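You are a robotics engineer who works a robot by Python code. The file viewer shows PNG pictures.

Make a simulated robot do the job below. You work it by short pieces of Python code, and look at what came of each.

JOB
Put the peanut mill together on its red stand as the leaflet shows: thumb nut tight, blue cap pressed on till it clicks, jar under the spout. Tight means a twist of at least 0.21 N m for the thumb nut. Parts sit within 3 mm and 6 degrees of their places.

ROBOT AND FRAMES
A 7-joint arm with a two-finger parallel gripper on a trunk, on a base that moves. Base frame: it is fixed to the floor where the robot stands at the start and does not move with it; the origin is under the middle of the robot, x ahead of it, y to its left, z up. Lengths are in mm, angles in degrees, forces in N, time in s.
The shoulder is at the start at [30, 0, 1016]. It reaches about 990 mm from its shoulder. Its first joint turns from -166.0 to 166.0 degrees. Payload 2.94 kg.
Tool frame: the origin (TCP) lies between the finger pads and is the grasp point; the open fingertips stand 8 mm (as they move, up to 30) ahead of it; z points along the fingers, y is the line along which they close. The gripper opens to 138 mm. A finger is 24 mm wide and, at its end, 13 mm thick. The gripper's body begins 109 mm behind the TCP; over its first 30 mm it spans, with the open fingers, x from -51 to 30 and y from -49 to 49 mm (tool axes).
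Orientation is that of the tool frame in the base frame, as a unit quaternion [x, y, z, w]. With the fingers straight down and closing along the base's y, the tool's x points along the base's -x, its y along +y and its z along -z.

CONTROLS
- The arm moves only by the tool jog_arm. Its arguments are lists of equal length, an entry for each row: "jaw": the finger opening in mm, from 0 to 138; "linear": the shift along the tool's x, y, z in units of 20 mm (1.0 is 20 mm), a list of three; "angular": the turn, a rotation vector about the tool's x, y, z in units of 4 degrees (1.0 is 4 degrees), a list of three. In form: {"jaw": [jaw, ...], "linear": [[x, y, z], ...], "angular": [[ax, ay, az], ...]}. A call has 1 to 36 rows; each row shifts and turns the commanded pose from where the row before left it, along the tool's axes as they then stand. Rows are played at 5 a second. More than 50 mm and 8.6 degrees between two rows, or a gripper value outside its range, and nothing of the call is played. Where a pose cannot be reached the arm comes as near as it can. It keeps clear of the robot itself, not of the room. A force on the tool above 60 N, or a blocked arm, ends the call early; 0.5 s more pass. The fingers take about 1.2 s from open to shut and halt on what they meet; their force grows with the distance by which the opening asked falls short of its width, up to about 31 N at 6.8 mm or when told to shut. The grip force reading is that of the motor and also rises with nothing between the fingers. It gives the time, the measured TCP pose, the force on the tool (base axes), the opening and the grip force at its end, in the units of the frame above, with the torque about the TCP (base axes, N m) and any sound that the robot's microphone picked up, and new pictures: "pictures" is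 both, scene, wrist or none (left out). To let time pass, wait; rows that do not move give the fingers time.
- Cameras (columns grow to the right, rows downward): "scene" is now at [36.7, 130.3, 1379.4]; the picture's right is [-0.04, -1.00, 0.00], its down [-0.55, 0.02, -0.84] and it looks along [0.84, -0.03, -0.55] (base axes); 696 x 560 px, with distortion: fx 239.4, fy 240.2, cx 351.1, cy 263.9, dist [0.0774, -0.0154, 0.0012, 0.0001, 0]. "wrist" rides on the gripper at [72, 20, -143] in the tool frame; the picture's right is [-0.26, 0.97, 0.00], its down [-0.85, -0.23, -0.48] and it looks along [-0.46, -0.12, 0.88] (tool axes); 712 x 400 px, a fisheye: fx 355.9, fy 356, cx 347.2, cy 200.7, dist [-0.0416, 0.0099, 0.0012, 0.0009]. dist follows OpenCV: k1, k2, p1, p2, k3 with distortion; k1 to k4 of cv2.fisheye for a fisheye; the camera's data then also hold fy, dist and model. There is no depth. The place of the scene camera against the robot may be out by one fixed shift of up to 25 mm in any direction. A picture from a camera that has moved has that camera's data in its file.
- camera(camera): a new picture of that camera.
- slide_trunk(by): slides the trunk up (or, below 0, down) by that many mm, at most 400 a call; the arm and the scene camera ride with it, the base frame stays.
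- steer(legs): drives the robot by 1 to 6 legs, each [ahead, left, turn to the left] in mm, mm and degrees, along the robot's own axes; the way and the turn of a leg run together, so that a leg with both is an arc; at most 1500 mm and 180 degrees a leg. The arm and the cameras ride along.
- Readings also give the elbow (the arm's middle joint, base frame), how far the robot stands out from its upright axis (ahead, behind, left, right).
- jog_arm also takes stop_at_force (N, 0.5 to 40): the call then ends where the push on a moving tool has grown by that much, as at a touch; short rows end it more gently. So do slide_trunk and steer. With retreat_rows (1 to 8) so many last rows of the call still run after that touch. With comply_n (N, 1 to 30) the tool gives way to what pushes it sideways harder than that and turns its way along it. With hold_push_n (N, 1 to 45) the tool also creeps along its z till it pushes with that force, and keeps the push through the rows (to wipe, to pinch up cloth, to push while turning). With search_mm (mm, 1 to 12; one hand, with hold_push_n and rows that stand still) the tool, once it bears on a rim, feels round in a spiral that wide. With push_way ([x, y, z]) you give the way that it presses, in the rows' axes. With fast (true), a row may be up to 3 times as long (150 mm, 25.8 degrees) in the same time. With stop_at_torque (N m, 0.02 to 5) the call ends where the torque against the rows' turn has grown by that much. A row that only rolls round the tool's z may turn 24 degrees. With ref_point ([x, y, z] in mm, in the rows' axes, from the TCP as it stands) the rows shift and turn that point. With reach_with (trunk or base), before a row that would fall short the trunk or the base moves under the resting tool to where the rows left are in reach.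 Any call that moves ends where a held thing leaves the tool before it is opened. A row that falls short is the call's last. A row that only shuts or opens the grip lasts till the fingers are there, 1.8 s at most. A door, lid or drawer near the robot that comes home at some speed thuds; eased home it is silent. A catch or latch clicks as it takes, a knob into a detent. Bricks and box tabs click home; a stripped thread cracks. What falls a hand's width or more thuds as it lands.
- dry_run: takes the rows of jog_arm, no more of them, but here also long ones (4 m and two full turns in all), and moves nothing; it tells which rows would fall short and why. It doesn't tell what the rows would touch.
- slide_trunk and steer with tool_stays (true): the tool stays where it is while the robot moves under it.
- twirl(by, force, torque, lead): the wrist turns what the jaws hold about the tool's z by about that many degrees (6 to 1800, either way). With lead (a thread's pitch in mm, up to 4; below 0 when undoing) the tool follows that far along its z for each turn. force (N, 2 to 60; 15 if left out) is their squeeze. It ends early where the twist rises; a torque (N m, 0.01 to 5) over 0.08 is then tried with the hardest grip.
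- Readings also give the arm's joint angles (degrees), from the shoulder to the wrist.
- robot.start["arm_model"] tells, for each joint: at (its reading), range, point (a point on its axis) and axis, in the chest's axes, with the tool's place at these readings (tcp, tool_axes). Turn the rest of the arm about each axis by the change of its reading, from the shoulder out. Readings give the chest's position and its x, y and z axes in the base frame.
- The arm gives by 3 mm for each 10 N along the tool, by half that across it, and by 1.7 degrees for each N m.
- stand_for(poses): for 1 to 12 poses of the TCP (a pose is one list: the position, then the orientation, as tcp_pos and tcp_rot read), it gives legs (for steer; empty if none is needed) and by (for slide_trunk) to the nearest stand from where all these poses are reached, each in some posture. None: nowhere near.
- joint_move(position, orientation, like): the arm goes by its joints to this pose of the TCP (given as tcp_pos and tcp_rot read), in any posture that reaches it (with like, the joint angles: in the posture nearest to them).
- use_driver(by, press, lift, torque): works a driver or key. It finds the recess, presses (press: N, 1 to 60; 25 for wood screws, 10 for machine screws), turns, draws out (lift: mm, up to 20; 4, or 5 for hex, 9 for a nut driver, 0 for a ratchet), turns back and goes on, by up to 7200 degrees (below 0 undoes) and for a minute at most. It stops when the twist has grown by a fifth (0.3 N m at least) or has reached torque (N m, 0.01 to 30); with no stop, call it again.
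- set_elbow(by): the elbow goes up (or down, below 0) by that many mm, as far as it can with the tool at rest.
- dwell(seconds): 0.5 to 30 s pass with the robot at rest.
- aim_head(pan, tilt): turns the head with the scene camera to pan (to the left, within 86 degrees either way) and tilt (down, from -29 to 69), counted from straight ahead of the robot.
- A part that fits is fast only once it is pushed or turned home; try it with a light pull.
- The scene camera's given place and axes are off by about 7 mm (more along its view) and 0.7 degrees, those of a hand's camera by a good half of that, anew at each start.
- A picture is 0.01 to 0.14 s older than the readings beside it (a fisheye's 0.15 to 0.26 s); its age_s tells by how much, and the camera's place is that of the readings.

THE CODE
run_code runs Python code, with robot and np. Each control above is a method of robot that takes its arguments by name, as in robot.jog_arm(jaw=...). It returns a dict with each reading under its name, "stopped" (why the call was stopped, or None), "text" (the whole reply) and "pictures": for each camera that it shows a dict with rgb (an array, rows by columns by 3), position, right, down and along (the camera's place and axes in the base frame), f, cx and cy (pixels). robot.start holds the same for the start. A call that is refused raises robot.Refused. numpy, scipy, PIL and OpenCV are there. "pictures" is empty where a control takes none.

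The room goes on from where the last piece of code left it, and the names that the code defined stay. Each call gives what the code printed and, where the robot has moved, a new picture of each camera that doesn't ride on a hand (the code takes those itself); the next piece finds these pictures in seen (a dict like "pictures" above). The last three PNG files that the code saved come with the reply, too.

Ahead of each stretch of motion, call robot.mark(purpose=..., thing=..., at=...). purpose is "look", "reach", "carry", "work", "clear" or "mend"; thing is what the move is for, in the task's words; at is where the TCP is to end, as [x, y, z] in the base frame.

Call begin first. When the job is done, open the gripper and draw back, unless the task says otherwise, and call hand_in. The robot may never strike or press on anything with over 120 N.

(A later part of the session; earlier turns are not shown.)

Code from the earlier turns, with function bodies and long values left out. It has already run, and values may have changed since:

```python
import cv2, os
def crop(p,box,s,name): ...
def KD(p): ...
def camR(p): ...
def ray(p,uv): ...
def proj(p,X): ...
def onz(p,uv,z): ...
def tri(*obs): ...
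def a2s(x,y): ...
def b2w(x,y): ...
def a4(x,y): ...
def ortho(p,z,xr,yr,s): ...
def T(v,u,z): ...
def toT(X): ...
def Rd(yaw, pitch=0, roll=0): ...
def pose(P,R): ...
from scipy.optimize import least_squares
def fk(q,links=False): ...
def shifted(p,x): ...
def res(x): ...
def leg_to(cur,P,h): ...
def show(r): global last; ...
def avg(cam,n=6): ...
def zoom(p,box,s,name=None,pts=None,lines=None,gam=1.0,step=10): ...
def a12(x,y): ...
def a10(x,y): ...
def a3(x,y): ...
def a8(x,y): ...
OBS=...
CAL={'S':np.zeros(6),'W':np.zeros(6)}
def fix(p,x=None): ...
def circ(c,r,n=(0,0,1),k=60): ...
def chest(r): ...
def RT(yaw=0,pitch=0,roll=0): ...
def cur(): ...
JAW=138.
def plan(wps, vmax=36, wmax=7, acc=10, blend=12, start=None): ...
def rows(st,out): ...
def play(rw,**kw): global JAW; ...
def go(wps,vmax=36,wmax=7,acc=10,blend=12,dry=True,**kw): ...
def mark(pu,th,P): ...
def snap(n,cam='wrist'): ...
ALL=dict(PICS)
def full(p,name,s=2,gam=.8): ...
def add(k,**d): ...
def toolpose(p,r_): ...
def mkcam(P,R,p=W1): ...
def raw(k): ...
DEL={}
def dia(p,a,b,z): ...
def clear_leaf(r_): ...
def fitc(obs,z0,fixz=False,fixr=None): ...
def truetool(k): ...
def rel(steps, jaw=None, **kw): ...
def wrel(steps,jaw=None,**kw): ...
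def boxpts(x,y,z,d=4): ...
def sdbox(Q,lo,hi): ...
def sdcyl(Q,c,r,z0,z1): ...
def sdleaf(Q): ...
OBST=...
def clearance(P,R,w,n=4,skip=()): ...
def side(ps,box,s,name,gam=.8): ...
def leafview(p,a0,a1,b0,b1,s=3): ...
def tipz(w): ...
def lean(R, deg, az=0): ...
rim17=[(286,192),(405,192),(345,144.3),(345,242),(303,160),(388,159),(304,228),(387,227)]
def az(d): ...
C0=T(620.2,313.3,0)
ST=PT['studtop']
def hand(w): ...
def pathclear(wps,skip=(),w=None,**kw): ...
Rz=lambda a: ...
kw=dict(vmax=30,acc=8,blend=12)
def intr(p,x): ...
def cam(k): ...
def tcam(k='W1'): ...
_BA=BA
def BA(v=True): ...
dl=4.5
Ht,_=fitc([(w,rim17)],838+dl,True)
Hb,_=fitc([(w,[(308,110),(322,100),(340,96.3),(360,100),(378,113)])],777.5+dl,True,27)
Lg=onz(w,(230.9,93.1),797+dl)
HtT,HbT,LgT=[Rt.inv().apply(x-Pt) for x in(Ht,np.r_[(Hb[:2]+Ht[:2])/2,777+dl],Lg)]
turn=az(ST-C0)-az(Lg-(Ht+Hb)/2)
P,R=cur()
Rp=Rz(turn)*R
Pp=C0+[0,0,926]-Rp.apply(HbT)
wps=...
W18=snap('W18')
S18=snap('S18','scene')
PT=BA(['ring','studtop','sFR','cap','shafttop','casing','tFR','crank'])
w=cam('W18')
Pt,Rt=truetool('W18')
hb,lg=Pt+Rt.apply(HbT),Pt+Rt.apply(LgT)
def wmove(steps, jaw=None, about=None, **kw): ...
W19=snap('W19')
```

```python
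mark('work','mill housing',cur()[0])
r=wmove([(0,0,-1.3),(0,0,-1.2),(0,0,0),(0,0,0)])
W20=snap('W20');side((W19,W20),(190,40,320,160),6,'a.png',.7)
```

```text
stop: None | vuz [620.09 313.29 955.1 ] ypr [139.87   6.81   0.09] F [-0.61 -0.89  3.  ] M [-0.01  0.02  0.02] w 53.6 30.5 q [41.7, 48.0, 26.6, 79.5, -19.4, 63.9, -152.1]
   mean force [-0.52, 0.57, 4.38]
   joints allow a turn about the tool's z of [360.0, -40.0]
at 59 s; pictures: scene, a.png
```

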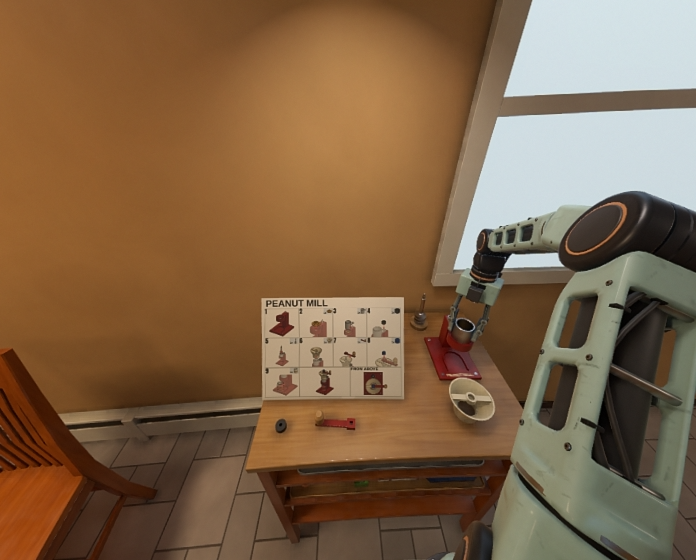

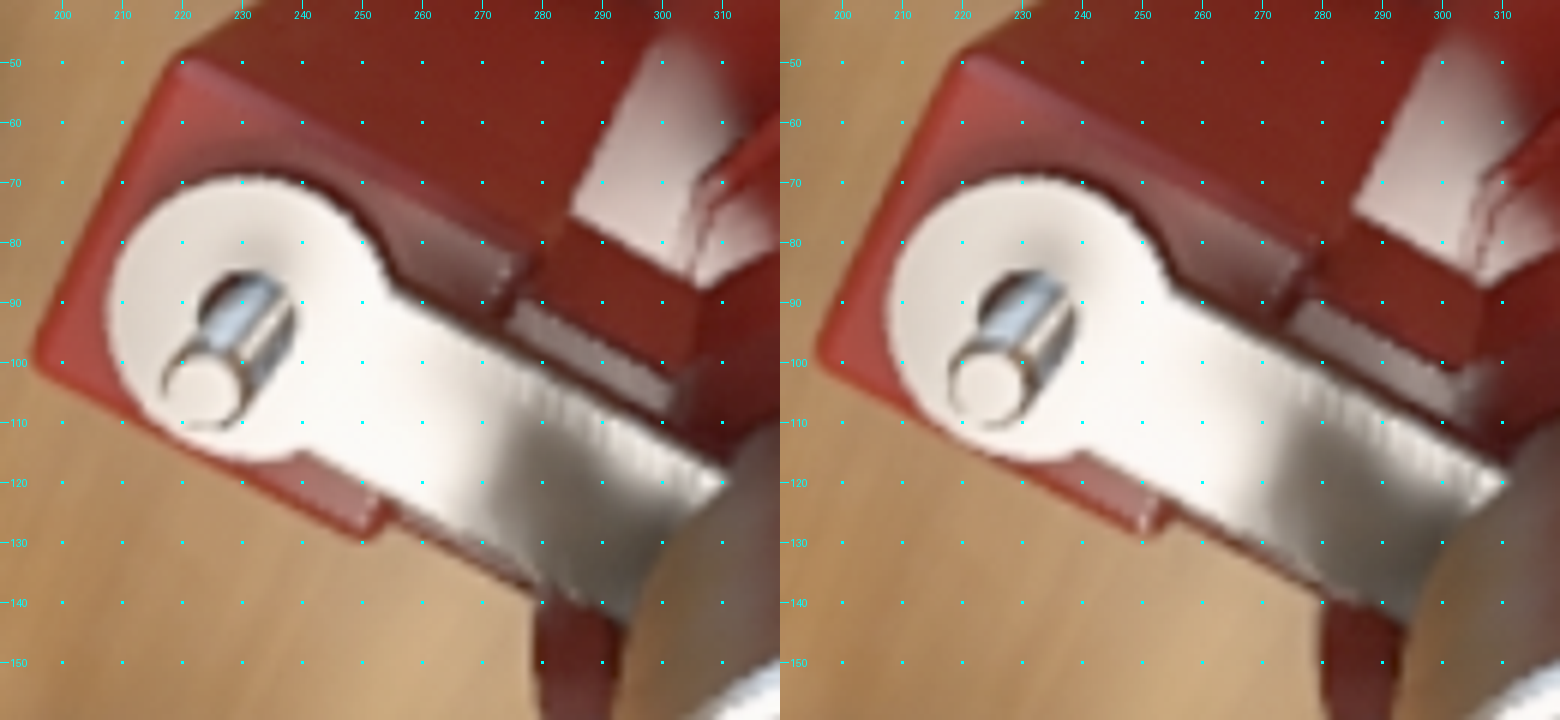

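```python
HELD=None
mark('clear','mill housing',cur()[0]+[0,0,50])
r=wmove([(0,0,2),(0,0,0)],[68,68])
OBST['housing']=lambda Q:sdcyl(Q,(620,313.5),27.3,890,956)
Rn=RT(138,0);N0=T(442.5,852,0)
wps=[(cur()[0]+[0,0,55],None,68),(T(500,420,1005),Rn,60),(T(442,650,930),Rn,52),(N0+[0,0,885],Rn,48),(N0+[0,0,856],Rn,48)]
print(pathclear(wps,('housing','ring','bridge','column','stud')))
mark('reach','thumb nut',N0+[0,0,815])
r=go(wps)
W21=snap('W21');S21=snap('S21','scene');full(W21,'a.png');zoom(W21,(280,80,420,200),8,'b.png',gam=.6);zoom(S21,(400,280,500,390),10,'c.png',gam=.7)
```

```text
stop: None | vuz [620.53 312.62 954.2 ] ypr [139.87   6.81   0.09] F [-0.69  0.5  -0.2 ] M [ 0.01  0.02 -0.02] w 68.0 0.2 q [41.7, 48.0, 26.6, 79.6, -19.4, 63.8, -152.1]
   joints allow a turn about the tool's z of [360.0, -40.0]
([((46.3, 'f+', 'table'), 23), ((50.2, 'f+', 'table'), 22), ((60.0, 'f-', 'leaf'), 21), ((66.6, 'f-', 'leaf'), 20), ((69.6, 'f-', 'leaf'), 19)], 24)
stop: None | vuz [442.16 853.89 855.7 ] ypr [138.2   -0.07   0.09] F [-0.11 -0.19 -0.1 ] M [-0.01  0.02  0.01] w 50.0 0.0 q [-24.0, 42.6, 24.2, 112.3, -32.0, 31.9, -68.1]
   joints allow a turn about the tool's z of [320.0, -130.0]
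at 65 s; pictures: scene, a.png, b.png, c.png
```

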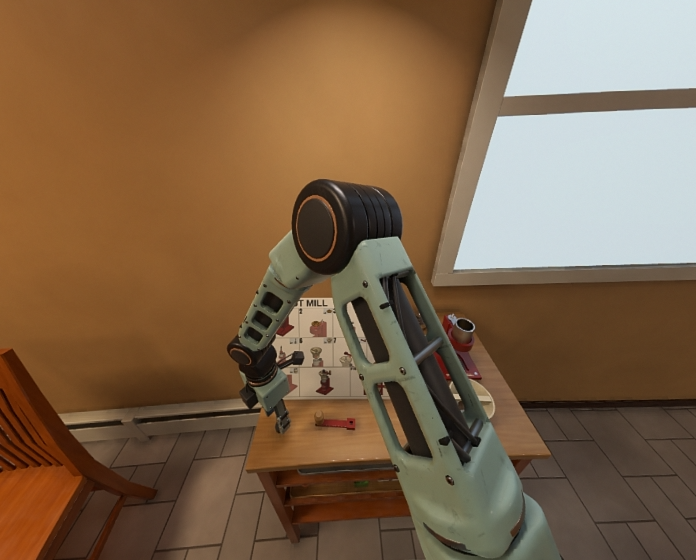

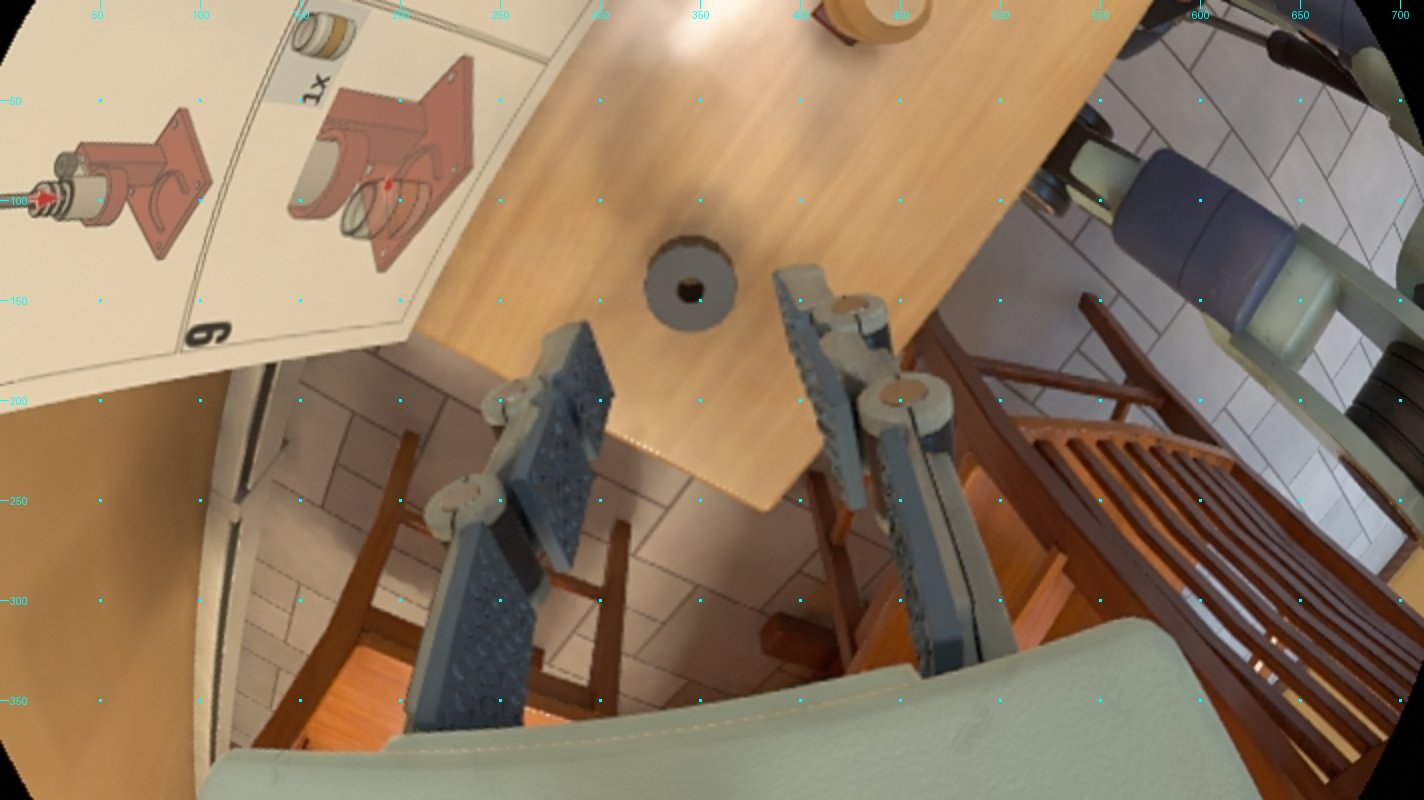

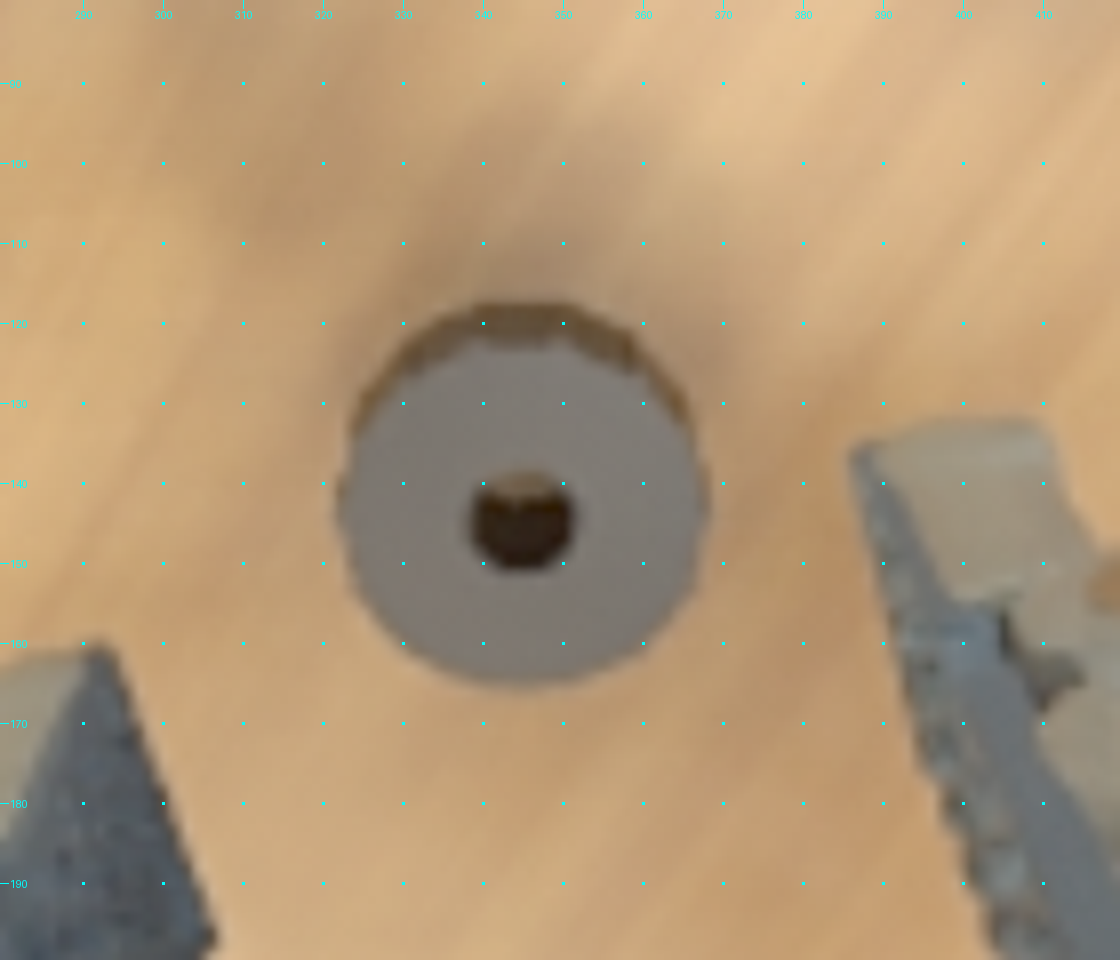

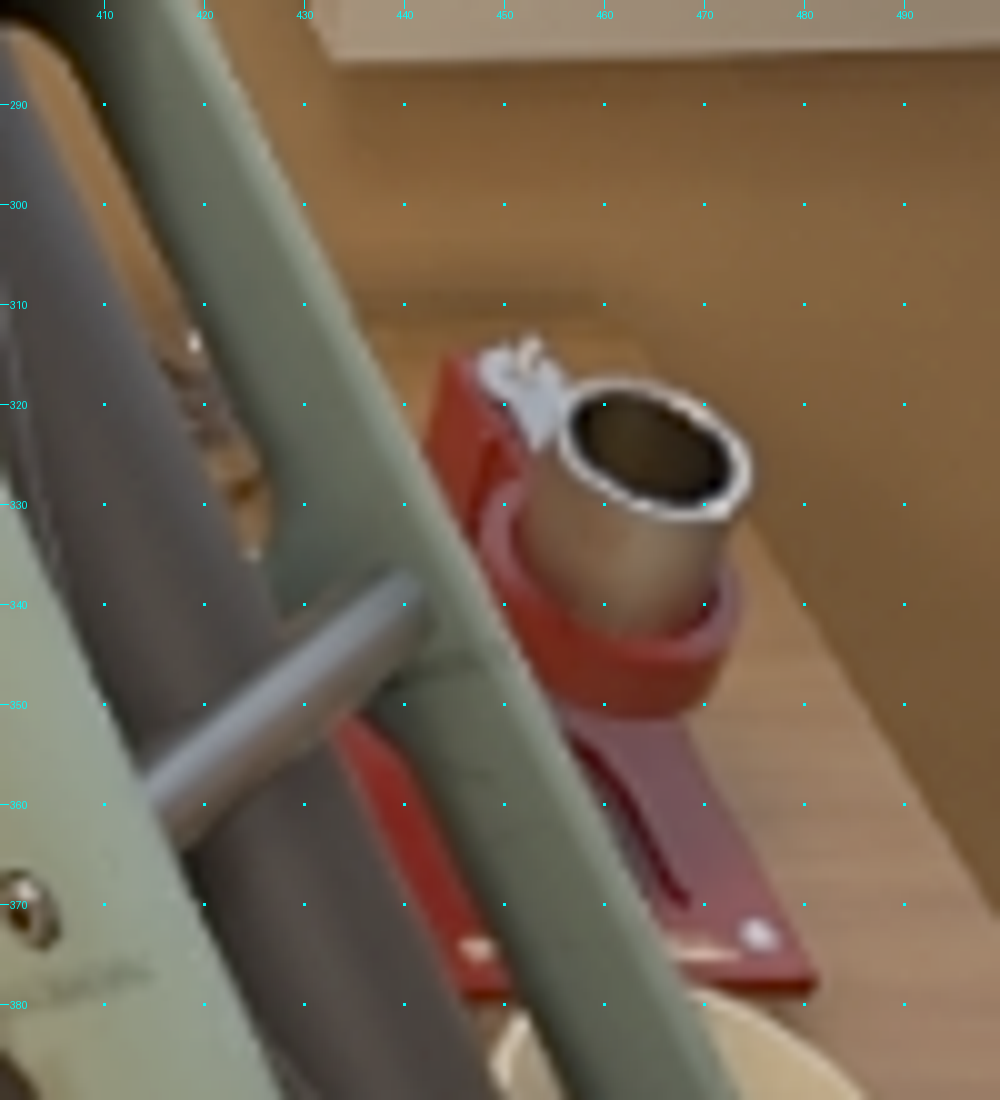

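```python
add('W21',nut=(344.9,144.7),lBL=b2w(408,341),tFL=b2w(767,513))
add('S18',sBL=(428.9,339.6),sFR=(475.4,373),sFL=(442.3,374),shafttop=(424.2,293.3),casing=(433,285.6))
PT=BA(['nut','lBL','tFL','studtop'])
w=cam('W21');Pt,Rt=truetool('W21')
for z in (792,796):
    c,_=fitc([(w,[(321.8,143),(368.2,143),(345,165.8),(328,160),(362,160),(345,122.5)])],z,True);print(Rt.inv().apply(c-Pt),Rt.inv().apply(onz(w,(344.9,144.7),z)-Pt))
    fitc([(w,[(338.3,144.7),(351.6,144.7),(345,138.2),(345,151.2)])],z,True)
    print([proj(w,circ(c-[0,0,h],15)).min(0)[1] for h in (0,10,12,14)])
```

```text
{'S': array([ 3.51, 13.79,  2.11, -0.07, -0.54, -0.01]), 'W': array([ 1.41,  1.64, -3.66, -0.33,  0.21,  0.2 ])} {'W': array([-0., -0.,  0., -0.]), 'S': array([-0.,  0.,  0., -0.])} 155.0 cam in tool [  73.61   20.24 -146.8 ]
nut [442.36 852.16 793.83] {'S1': 0.5, 'S0': 0.1, 'W0': 0.4, 'W2': 0.3, 'W21': 0.1}
lBL [515.34 922.29 786.18] {'S1': 0.2, 'S0': 1.0, 'W2': 1.1, 'W21': 0.1}
tFL [364.2  917.61 779.52] {'S1': 0.3, 'S0': 0.7, 'W21': 0.0}
studtop [690.03 314.56 930.44] {'S1': 0.1, 'S0': 0.5, 'W3': 0.2, 'W2': 0.3, 'W12': 0.1, 'W15': 0.3}
circle [441.86 852.81 792.  ] dia 29.27 rms 0.19
[ 1.15  0.05 63.34] [ 1.27  0.02 63.34]
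circle [441.93 852.75 792.  ] dia 8.5 rms 0.07
[np.float64(121.95150128000833), np.float64(117.70891335651403), np.float64(116.90336263739562), np.float64(116.11131705996189)]
circle [442.63 851.61 796.  ] dia 28.72 rms 0.18
[ 2.52  0.43 59.34] [ 2.65  0.4  59.34]
circle [442.7  851.55 796.  ] dia 8.33 rms 0.07
[np.float64(121.49866925488831), np.float64(117.1956753933116), np.float64(116.37948852370873), np.float64(115.5772446988615)]
at 65 s; pictures: none, as the robot has not moved
```

```python
r=rel([[.5,0,6],[.6,.1,12],[.4,0,12],[0,0,7],[0,0,3.7],[0,0,1.8]],42)
if r['stopped'] is None and np.linalg.norm(r['force'])<2.5:
    r=rel([[0,0,0]],0)
W22=snap('W22');zoom(W22,(280,105,420,225),8,'b.png',gam=.6)
```

```text
stop: None | vuz [441.81 850.78 812.1 ] ypr [138.2   -0.07   0.09] F [-0.33  1.22  0.  ] M [ 0.01 -0.   -0.01] w 42.1 0.0 q [-26.6, 47.8, 20.4, 111.5, -35.0, 27.0, -65.7]
   joints allow a turn about the tool's z of [320.0, -130.0]
stop: None | vuz [442.01 850.67 812.1 ] ypr [138.2   -0.07   0.09] F [-0.47  0.53 -0.3 ] M [ 0.    0.   -0.02] w 28.0 30.6 q [-26.6, 47.8, 20.4, 111.5, -35.0, 27.0, -65.7]
   mean force [-0.07, -0.01, 0.05]
   joints allow a turn about the tool's z of [320.0, -130.0]
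at 67 s; pictures: scene, b.png
```

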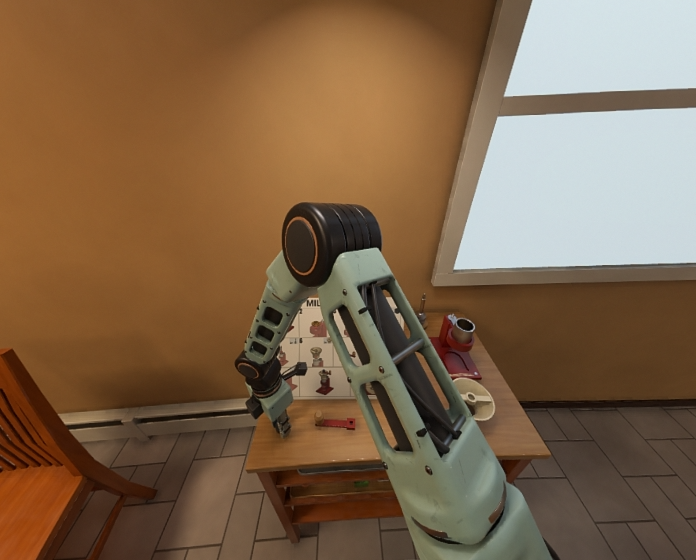

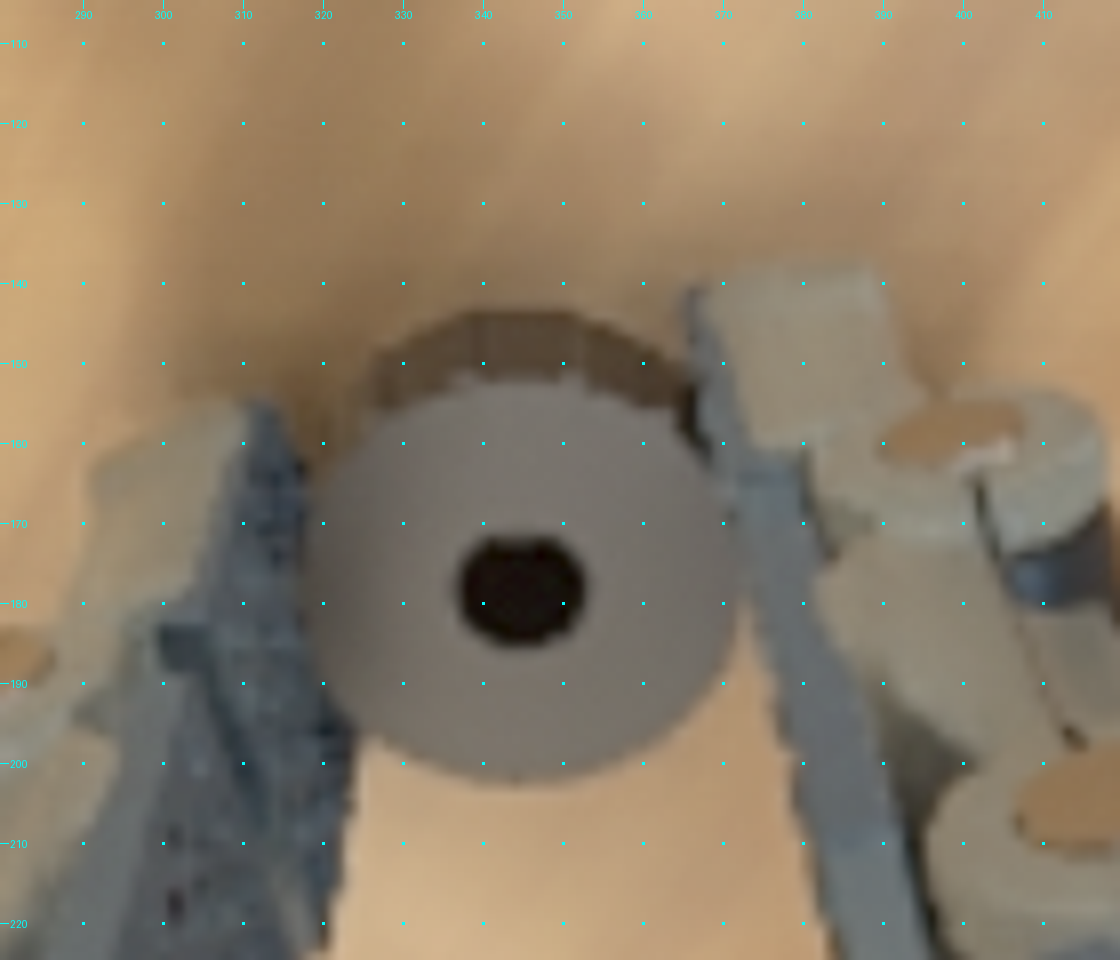

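```python
tc=tcam()
for z in(16,19,22):
    c,_=fitc([(tc,[(317.5,178),(372.3,176),(345,203),(325,196),(364,195),(345,152.3)])],z,True);print(c,onz(tc,(344.7,178.5),z))
Rn=RT(145,0);S_=np.r_[PT['studtop'][:2],0]
wps=[(cur()[0]+[0,0,60],),(T(445,680,940),),(T(520,410,1030),Rn),(S_+T(-8,4,1035),Rn),(S_+[0,0,1012],Rn)]
print(pathclear(wps,('table',),28))
mark('carry','thumb nut',S_+[0,0,960])
r=go(wps,vmax=32,acc=8)
W23=snap('W23');S23=snap('S23','scene');full(W23,'a.png');zoom(W23,(280,80,520,240),6,'b.png',gam=.7)
```

```text
circle [ 0.34 -0.26 16.  ] dia 28.03 rms 0.18
[ 0.14 -0.41 16.  ] [ 0.12 -0.35 16.  ]
circle [-0.58 -1.32 19.  ] dia 28.55 rms 0.18
[-1.21 -0.79 19.  ] [-1.23 -0.73 19.  ]
circle [-1.49 -2.39 22.  ] dia 29.07 rms 0.19
[-2.56 -1.17 22.  ] [-2.59 -1.11 22.  ]
([((30.3, 'f+', 'housing'), 24), ((32.4, 'f+', 'housing'), 23), ((36.4, 'f-', 'foot'), 0), ((40.0, 'f+', 'housing'), 22), ((42.1, 'f-', 'foot'), 1)], 25)
stop: None | vuz [ 688.68  315.64 1010.5 ] ypr [144.69   0.19   0.13] F [ 0.14 -0.39  0.8 ] M [-0.   -0.01  0.02] w 28.0 30.5 q [36.8, 49.0, 28.0, 67.1, -22.3, 69.2, -154.0]
   joints allow a turn about the tool's z of [360.0, -20.0]
at 73 s; pictures: scene, a.png, b.png
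```

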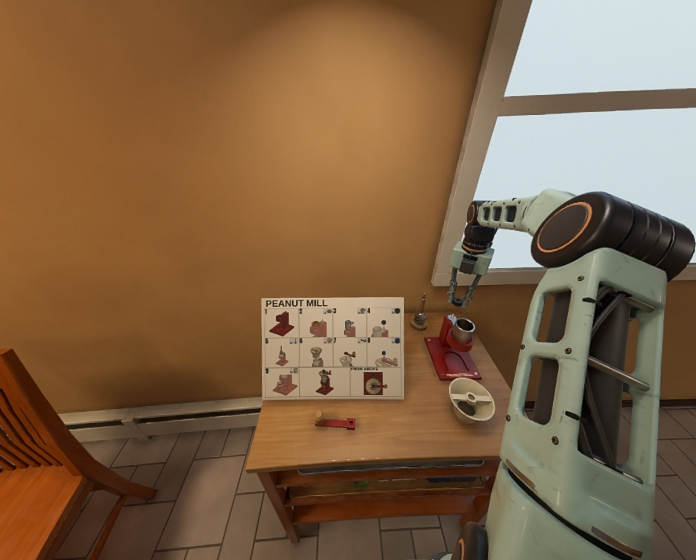

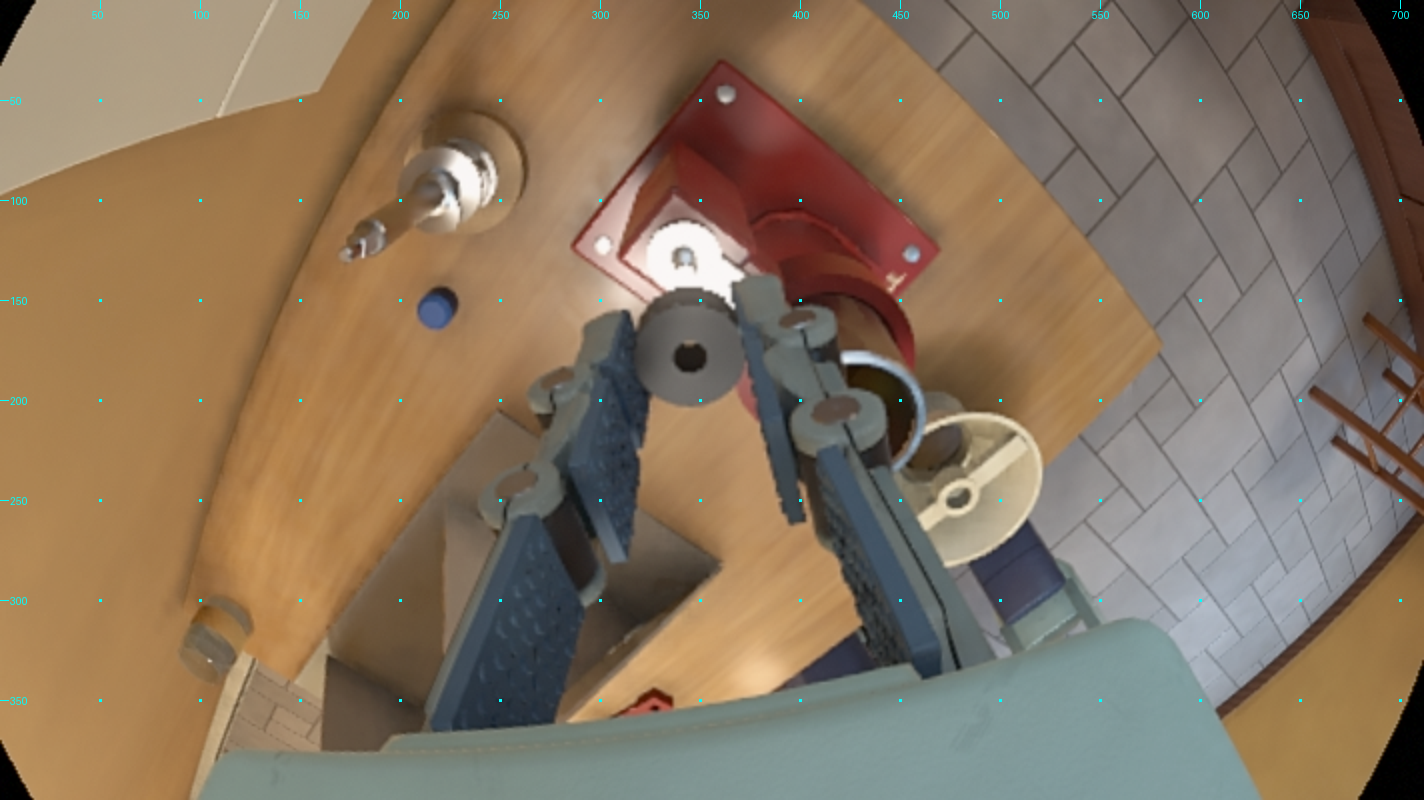

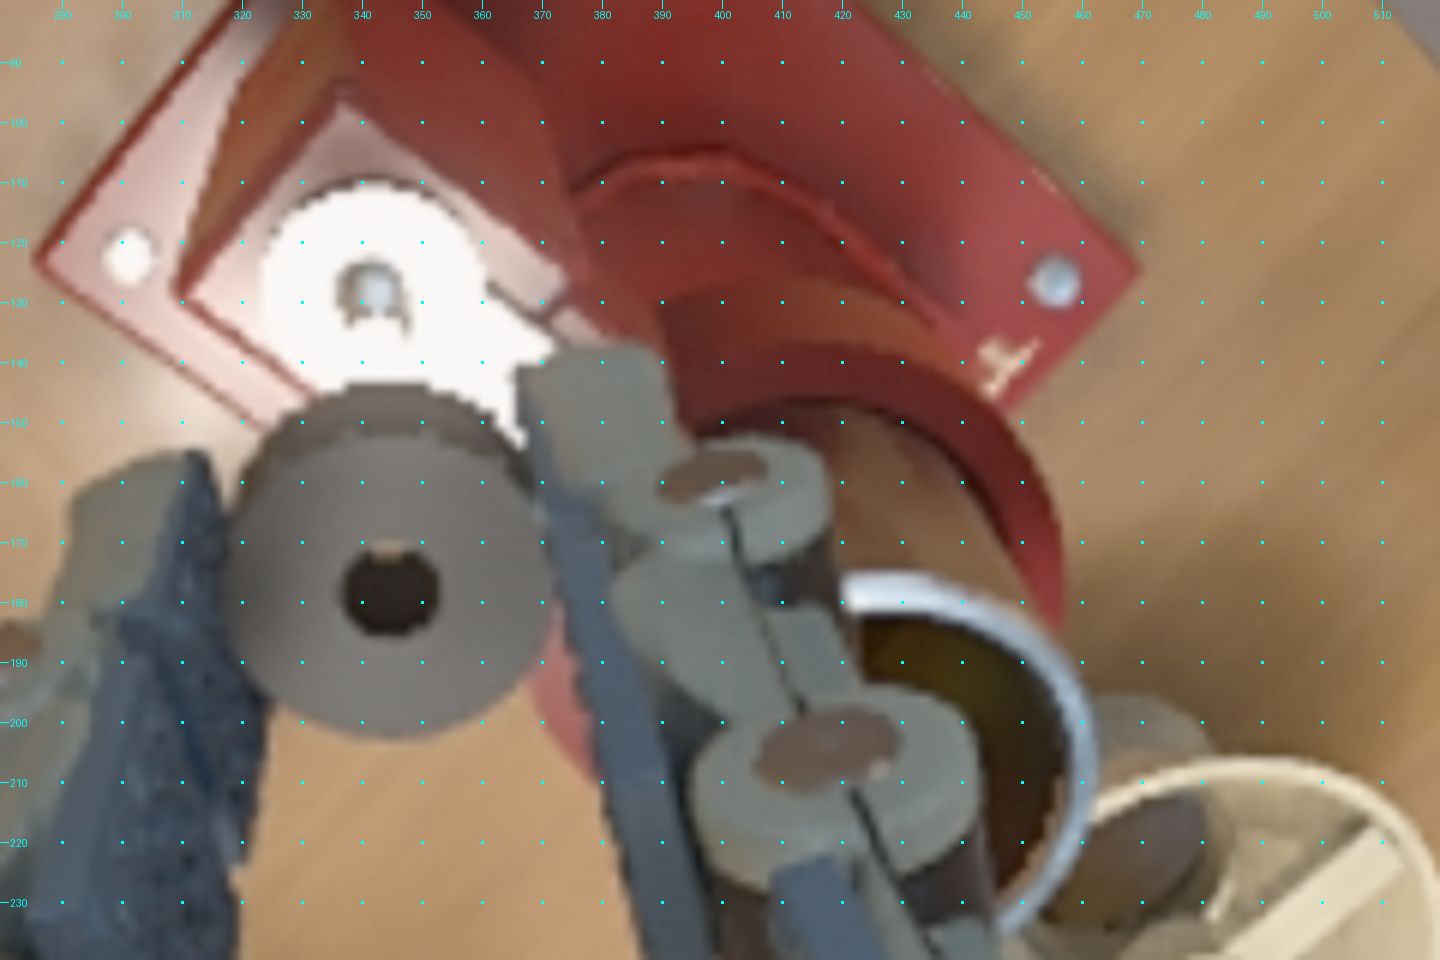

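```python
add('W23',sBL=(301.1,122.3),sFR=(455.3,126.6),sBR=b2w(726,94),cap=b2w(435,312.5),shafttop=b2w(346,256),casing=b2w(319,91),tFR=b2w(1163,345),hop=b2w(958,496),lug2=(342,128.3))
add('W20',lug2=(230.9,93.1),studtop=(223.7,104.8),sFR=(417.6,72.5))
PT=BA(['ring','studtop','lug2','sFR','sBL','sBR','hop','cap','shafttop'])
w=cam('W23');Pt,Rt=truetool('W23')
print(Rt.inv().apply(PT['studtop']-Pt),Rt.inv().apply(PT['lug2']-Pt),toT(Pt))
for z in(913,916,919):print(toT(onz(w,(342,128.3),z)-Pt))
```

```text
{'S': array([ 3.57, 13.76,  2.11, -0.06, -0.54,  0.01]), 'W': array([ 1.27,  1.69, -3.79, -0.32,  0.22,  0.22])} {'W': array([ 0.,  0.,  0., -0.]), 'S': array([-0.,  0.,  0., -0.])} 166.4 cam in tool [  73.66   20.1  -146.94]
ring [619.71 313.87 905.68] {'S1': 0.6, 'S0': 0.4, 'W1': 0.1, 'W3': 0.2, 'W2': 0.3, 'W7': 0.4, 'S7': 0.5}
studtop [689.44 314.82 931.29] {'S1': 0.1, 'S0': 0.5, 'W3': 0.3, 'W2': 0.6, 'W12': 0.0, 'W15': 0.3, 'W20': 0.2}
lug2 [690.25 314.59 915.07] {'W23': 0.1, 'W20': 0.1}
sFR [572.12 260.97 790.16] {'W1': 0.3, 'W0': 0.5, 'S1': 0.1, 'S0': 0.1, 'W3': 0.1, 'W2': 0.2, 'W7': 0.2, 'S7': 0.2, 'W15': 0.5, 'W18': 0.2, 'S18': 0.1, 'W23': 0.5, 'W20': 0.1}
sBL [704.36 367.02 790.09] {'S1': 0.1, 'S0': 0.6, 'W3': 0.1, 'W4': 0.4, 'W5': 0.4, 'W7': 0.4, 'S7': 0.3, 'W8': 0.3, 'W15': 0.4, 'S18': 0.4, 'W23': 0.5}
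sBR [706.06 262.66 790.08] {'W1': 0.2, 'W0': 0.4, 'S0': 0.4, 'W3': 0.1, 'W2': 0.3, 'W7': 0.3, 'W23': 0.3}
hop [469.57 338.44 848.37] {'S1': 0.3, 'S0': 0.4, 'W1': 0.6, 'W2': 0.4, 'W8': 0.6, 'W12': 0.2, 'W15': 0.8, 'W23': 0.5}
cap [760.16 458.58 792.29] {'S1': 0.0, 'S0': 0.1, 'W3': 0.7, 'W4': 0.5, 'W5': 0.5, 'W7': 0.9, 'W18': 0.3, 'W23': 0.3}
shafttop [790.02 380.78 936.17] {'S1': 0.1, 'S0': 0.1, 'W2': 0.4, 'W4': 0.1, 'S7': 0.8, 'W18': 0.4, 'S18': 0.2, 'W23': 0.4}
[ 1.88 -1.48 79.77] [ 2.74 -1.8  95.98] [ 687.45  314.64 1011.07]
[  2.35   0.52 -98.07]
[  2.92  -0.21 -95.07]
[  3.5   -0.94 -92.07]
at 73 s; pictures: none, as the robot has not moved
```

```python
P,R=cur()
r=go([(P+T(2.3,-.4,-18),RT(144.7,0)),(P+T(2.3,-.4,-41),)],vmax=14,acc=7,blend=4)
W24=snap('W24');zoom(W24,(250,30,520,240),5,'a.png',gam=.7)
r=wmove([(0,0,-2)]*11,stop_at_force=2.5)
W25=snap('W25');zoom(W25,(250,30,520,240),5,'b.png',gam=.7)
```

```text
stop: None | vuz [693.7  314.41 970.1 ] ypr [144.85  -0.19  -0.13] F [ 0.44 -0.31  0.  ] M [-0.01  0.   -0.01] w 28.0 30.6 q [36.5, 52.1, 27.2, 68.5, -23.4, 64.4, -153.3]
   joints allow a turn about the tool's z of [360.0, -30.0]
stop: stopped in row 4: the force on the tool changed by as much as was asked; the commanded pose now lies on the row's line, as far along as the tool got | vuz [693.09 313.52 965.7 ] ypr [144.85  -0.19  -0.13] F [-0.39 -0.5   0.4 ] M [0.   0.01 0.01] w 28.0 30.1 q [36.5, 52.3, 27.1, 68.6, -23.4, 64.0, -153.3]
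   joints allow a turn about the tool's z of [360.0, -30.0]
   stopped in row 4 the force on the tool changed by as much as was asked; the commanded pose now lies on the row's line, as far along as the tool got
at 76 s; pictures: scene, a.png, b.png
```

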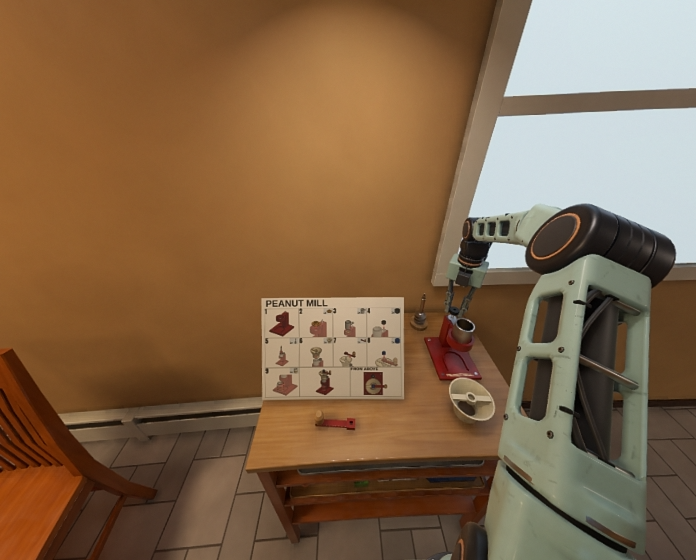

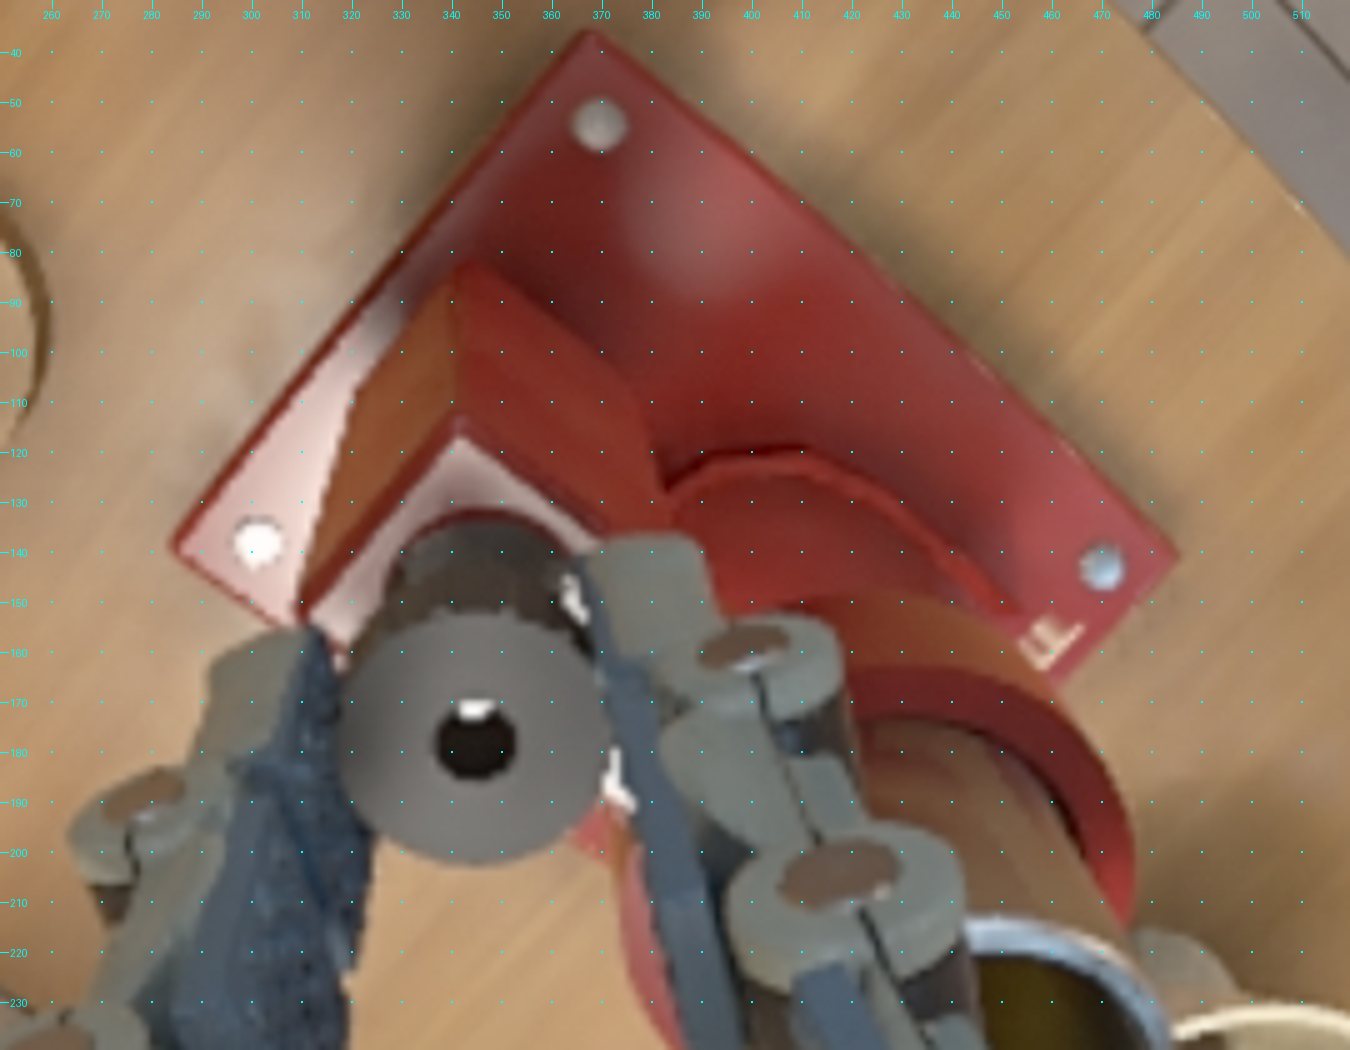

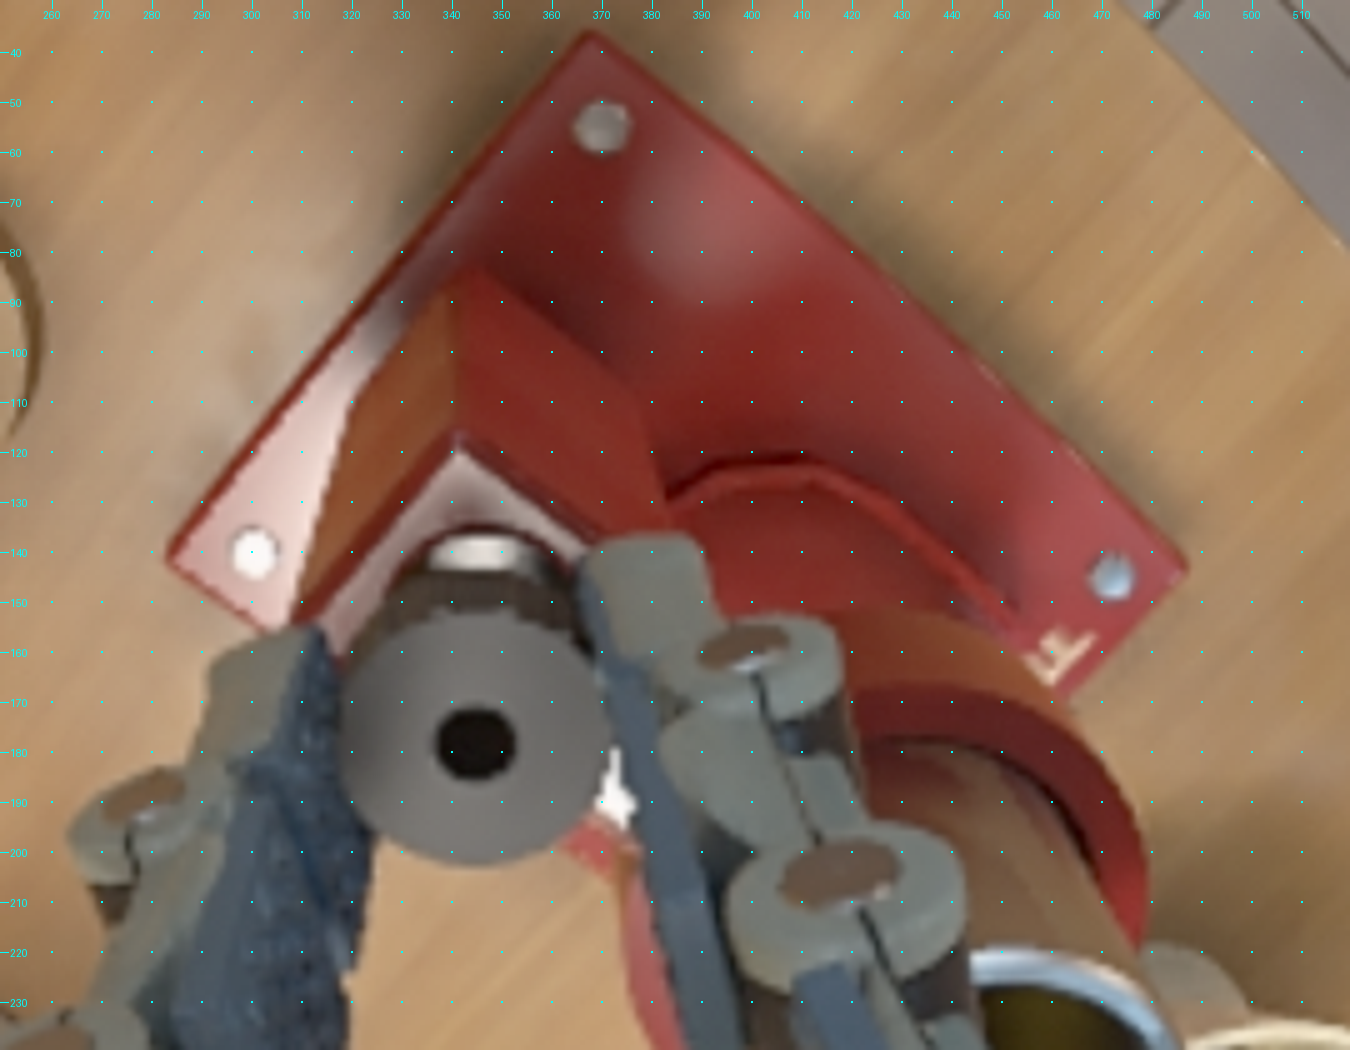

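```python
add('W23',colBR=(337.3,94.5),colBL=(309.5,128));add('W24',sBL=(301.4,138.3),sFR=(470,142.7),sBR=(369.5,54.4),colBR=(341.7,115),colBL=(309.5,153))
add('W25',sBL=(300.4,140.3),sFR=(472,144.6),sBR=(370,55.1),colBR=(341.5,117.6))
PT=BA(['studtop','lug2','colBR'])
for k in('W23','W24','W25'):
    Pt,Rt=truetool(k);print(k,toT(Pt),toT(Pt+Rt.apply([-.3,-.4,31])),DEL[k])
```

```text
{'S': array([ 3.62, 13.76,  2.06, -0.07, -0.54,  0.01]), 'W': array([ 1.25,  1.69, -3.77, -0.33,  0.22,  0.23])} {'W': array([ 0.,  0.,  0., -0.]), 'S': array([-0.,  0.,  0., -0.])} 168.6 cam in tool [  73.67   20.09 -146.92]
studtop [689.45 314.74 931.25] {'S1': 0.1, 'S0': 0.5, 'W3': 0.3, 'W2': 0.6, 'W12': 0.0, 'W15': 0.3, 'W20': 0.2}
lug2 [690.24 314.41 915.29] {'W23': 0.1, 'W20': 0.1}
colBR [708.48 297.04 916.83] {'W23': 0.1, 'W24': 0.1, 'W25': 0.1}
W23 [ 687.37  314.48 1011.06] [687.21 315.   980.06] [-0.04  0.14 -0.84  0.03  0.    0.01]
W24 [691.85 313.53 970.53] [691.96 314.04 939.53] [ 0.03  0.13 -0.27 -0.03  0.02  0.02]
W25 [691.95 313.09 965.61] [692.06 313.65 934.61] [-0.46  0.21  0.34 -0.01 -0.03  0.  ]
at 76 s; pictures: none, as the robot has not moved
```

```python
r=wmove([(-1.1,.5,.6),(-1.1,.5,0),(0,0,-.6)]+[(0,0,-1.5)]*10,stop_at_force=3)
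W26=snap('W26');zoom(W26,(250,30,520,240),5,'b.png',gam=.7)
def track(k0,k1,names,h=7):
    # follows small patches from one picture into the next, from a like pose
    g=lambda k:cv2.cvtColor(ALL[k]['rgb'],cv2.COLOR_RGB2GRAY).astype('f4');a,b=g(k0),g(k1);o={}
    for n in names:
        uv=np.array(OBS[n][k0],float);pr=uv+proj(cam(k1),PT[n])-proj(cam(k0),PT[n]);s=8
        A=cv2.resize(cv2.getRectSubPix(a,(2*h+1,)*2,tuple(uv)),None,fx=s,fy=s,interpolation=cv2.INTER_CUBIC)
        B_=cv2.resize(cv2.getRectSubPix(b,(2*h+11,)*2,tuple(pr)),None,fx=s,fy=s,interpolation=cv2.INTER_CUBIC)
        _,mx,_,loc=cv2.minMaxLoc(cv2.matchTemplate(B_,A,cv2.TM_CCOEFF_NORMED))
        if mx>.75:o[n]=tuple(pr+np.array(loc)/s-5)
    return o
def resect(k):
    ns=[n for n in OBS if k in OBS[n] and n in PT];X=np.array([PT[n] for n in ns]);UV=np.array([OBS[n][k] for n in ns]);rw=raw(k)
    s=least_squares(lambda d:np.r_[(proj(fix(rw,CAL['W']+d),X)-UV).ravel()/.35,d/[.8,.8,.8,.08,.08,.08]],np.zeros(6),loss='soft_l1',f_scale=2);DEL[k]=s.x
    print(k,ns,np.round(np.abs(s.fun[:-6]*.35).max(),2),'tool',toT(truetool(k)[0]))
add('W26',**track('W25','W26',['sBL','sFR','sBR','colBR']));resect('W26')
```

```text
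stop: stopped in row 13: the force on the tool changed by as much as was asked; the commanded pose now lies on the row's line, as far along as the tool got | vuz [688.93 315.45 954.8 ] ypr [144.85  -0.19  -0.13] F [ 0.14  0.69 -0.9 ] M [-0.02  0.07 -0.01] w 28.0 31.3 q [36.6, 52.5, 26.8, 70.2, -23.7, 62.3, -152.8]
   joints allow a turn about the tool's z of [360.0, -30.0]
   stopped in row 13 the force on the tool changed by as much as was asked; the commanded pose now lies on the row's line, as far along as the tool got
W26 ['sFR', 'sBR', 'sBL', 'colBR'] 0.44 tool [688.29 314.78 954.13]
at 79 s; pictures: scene, b.png
```

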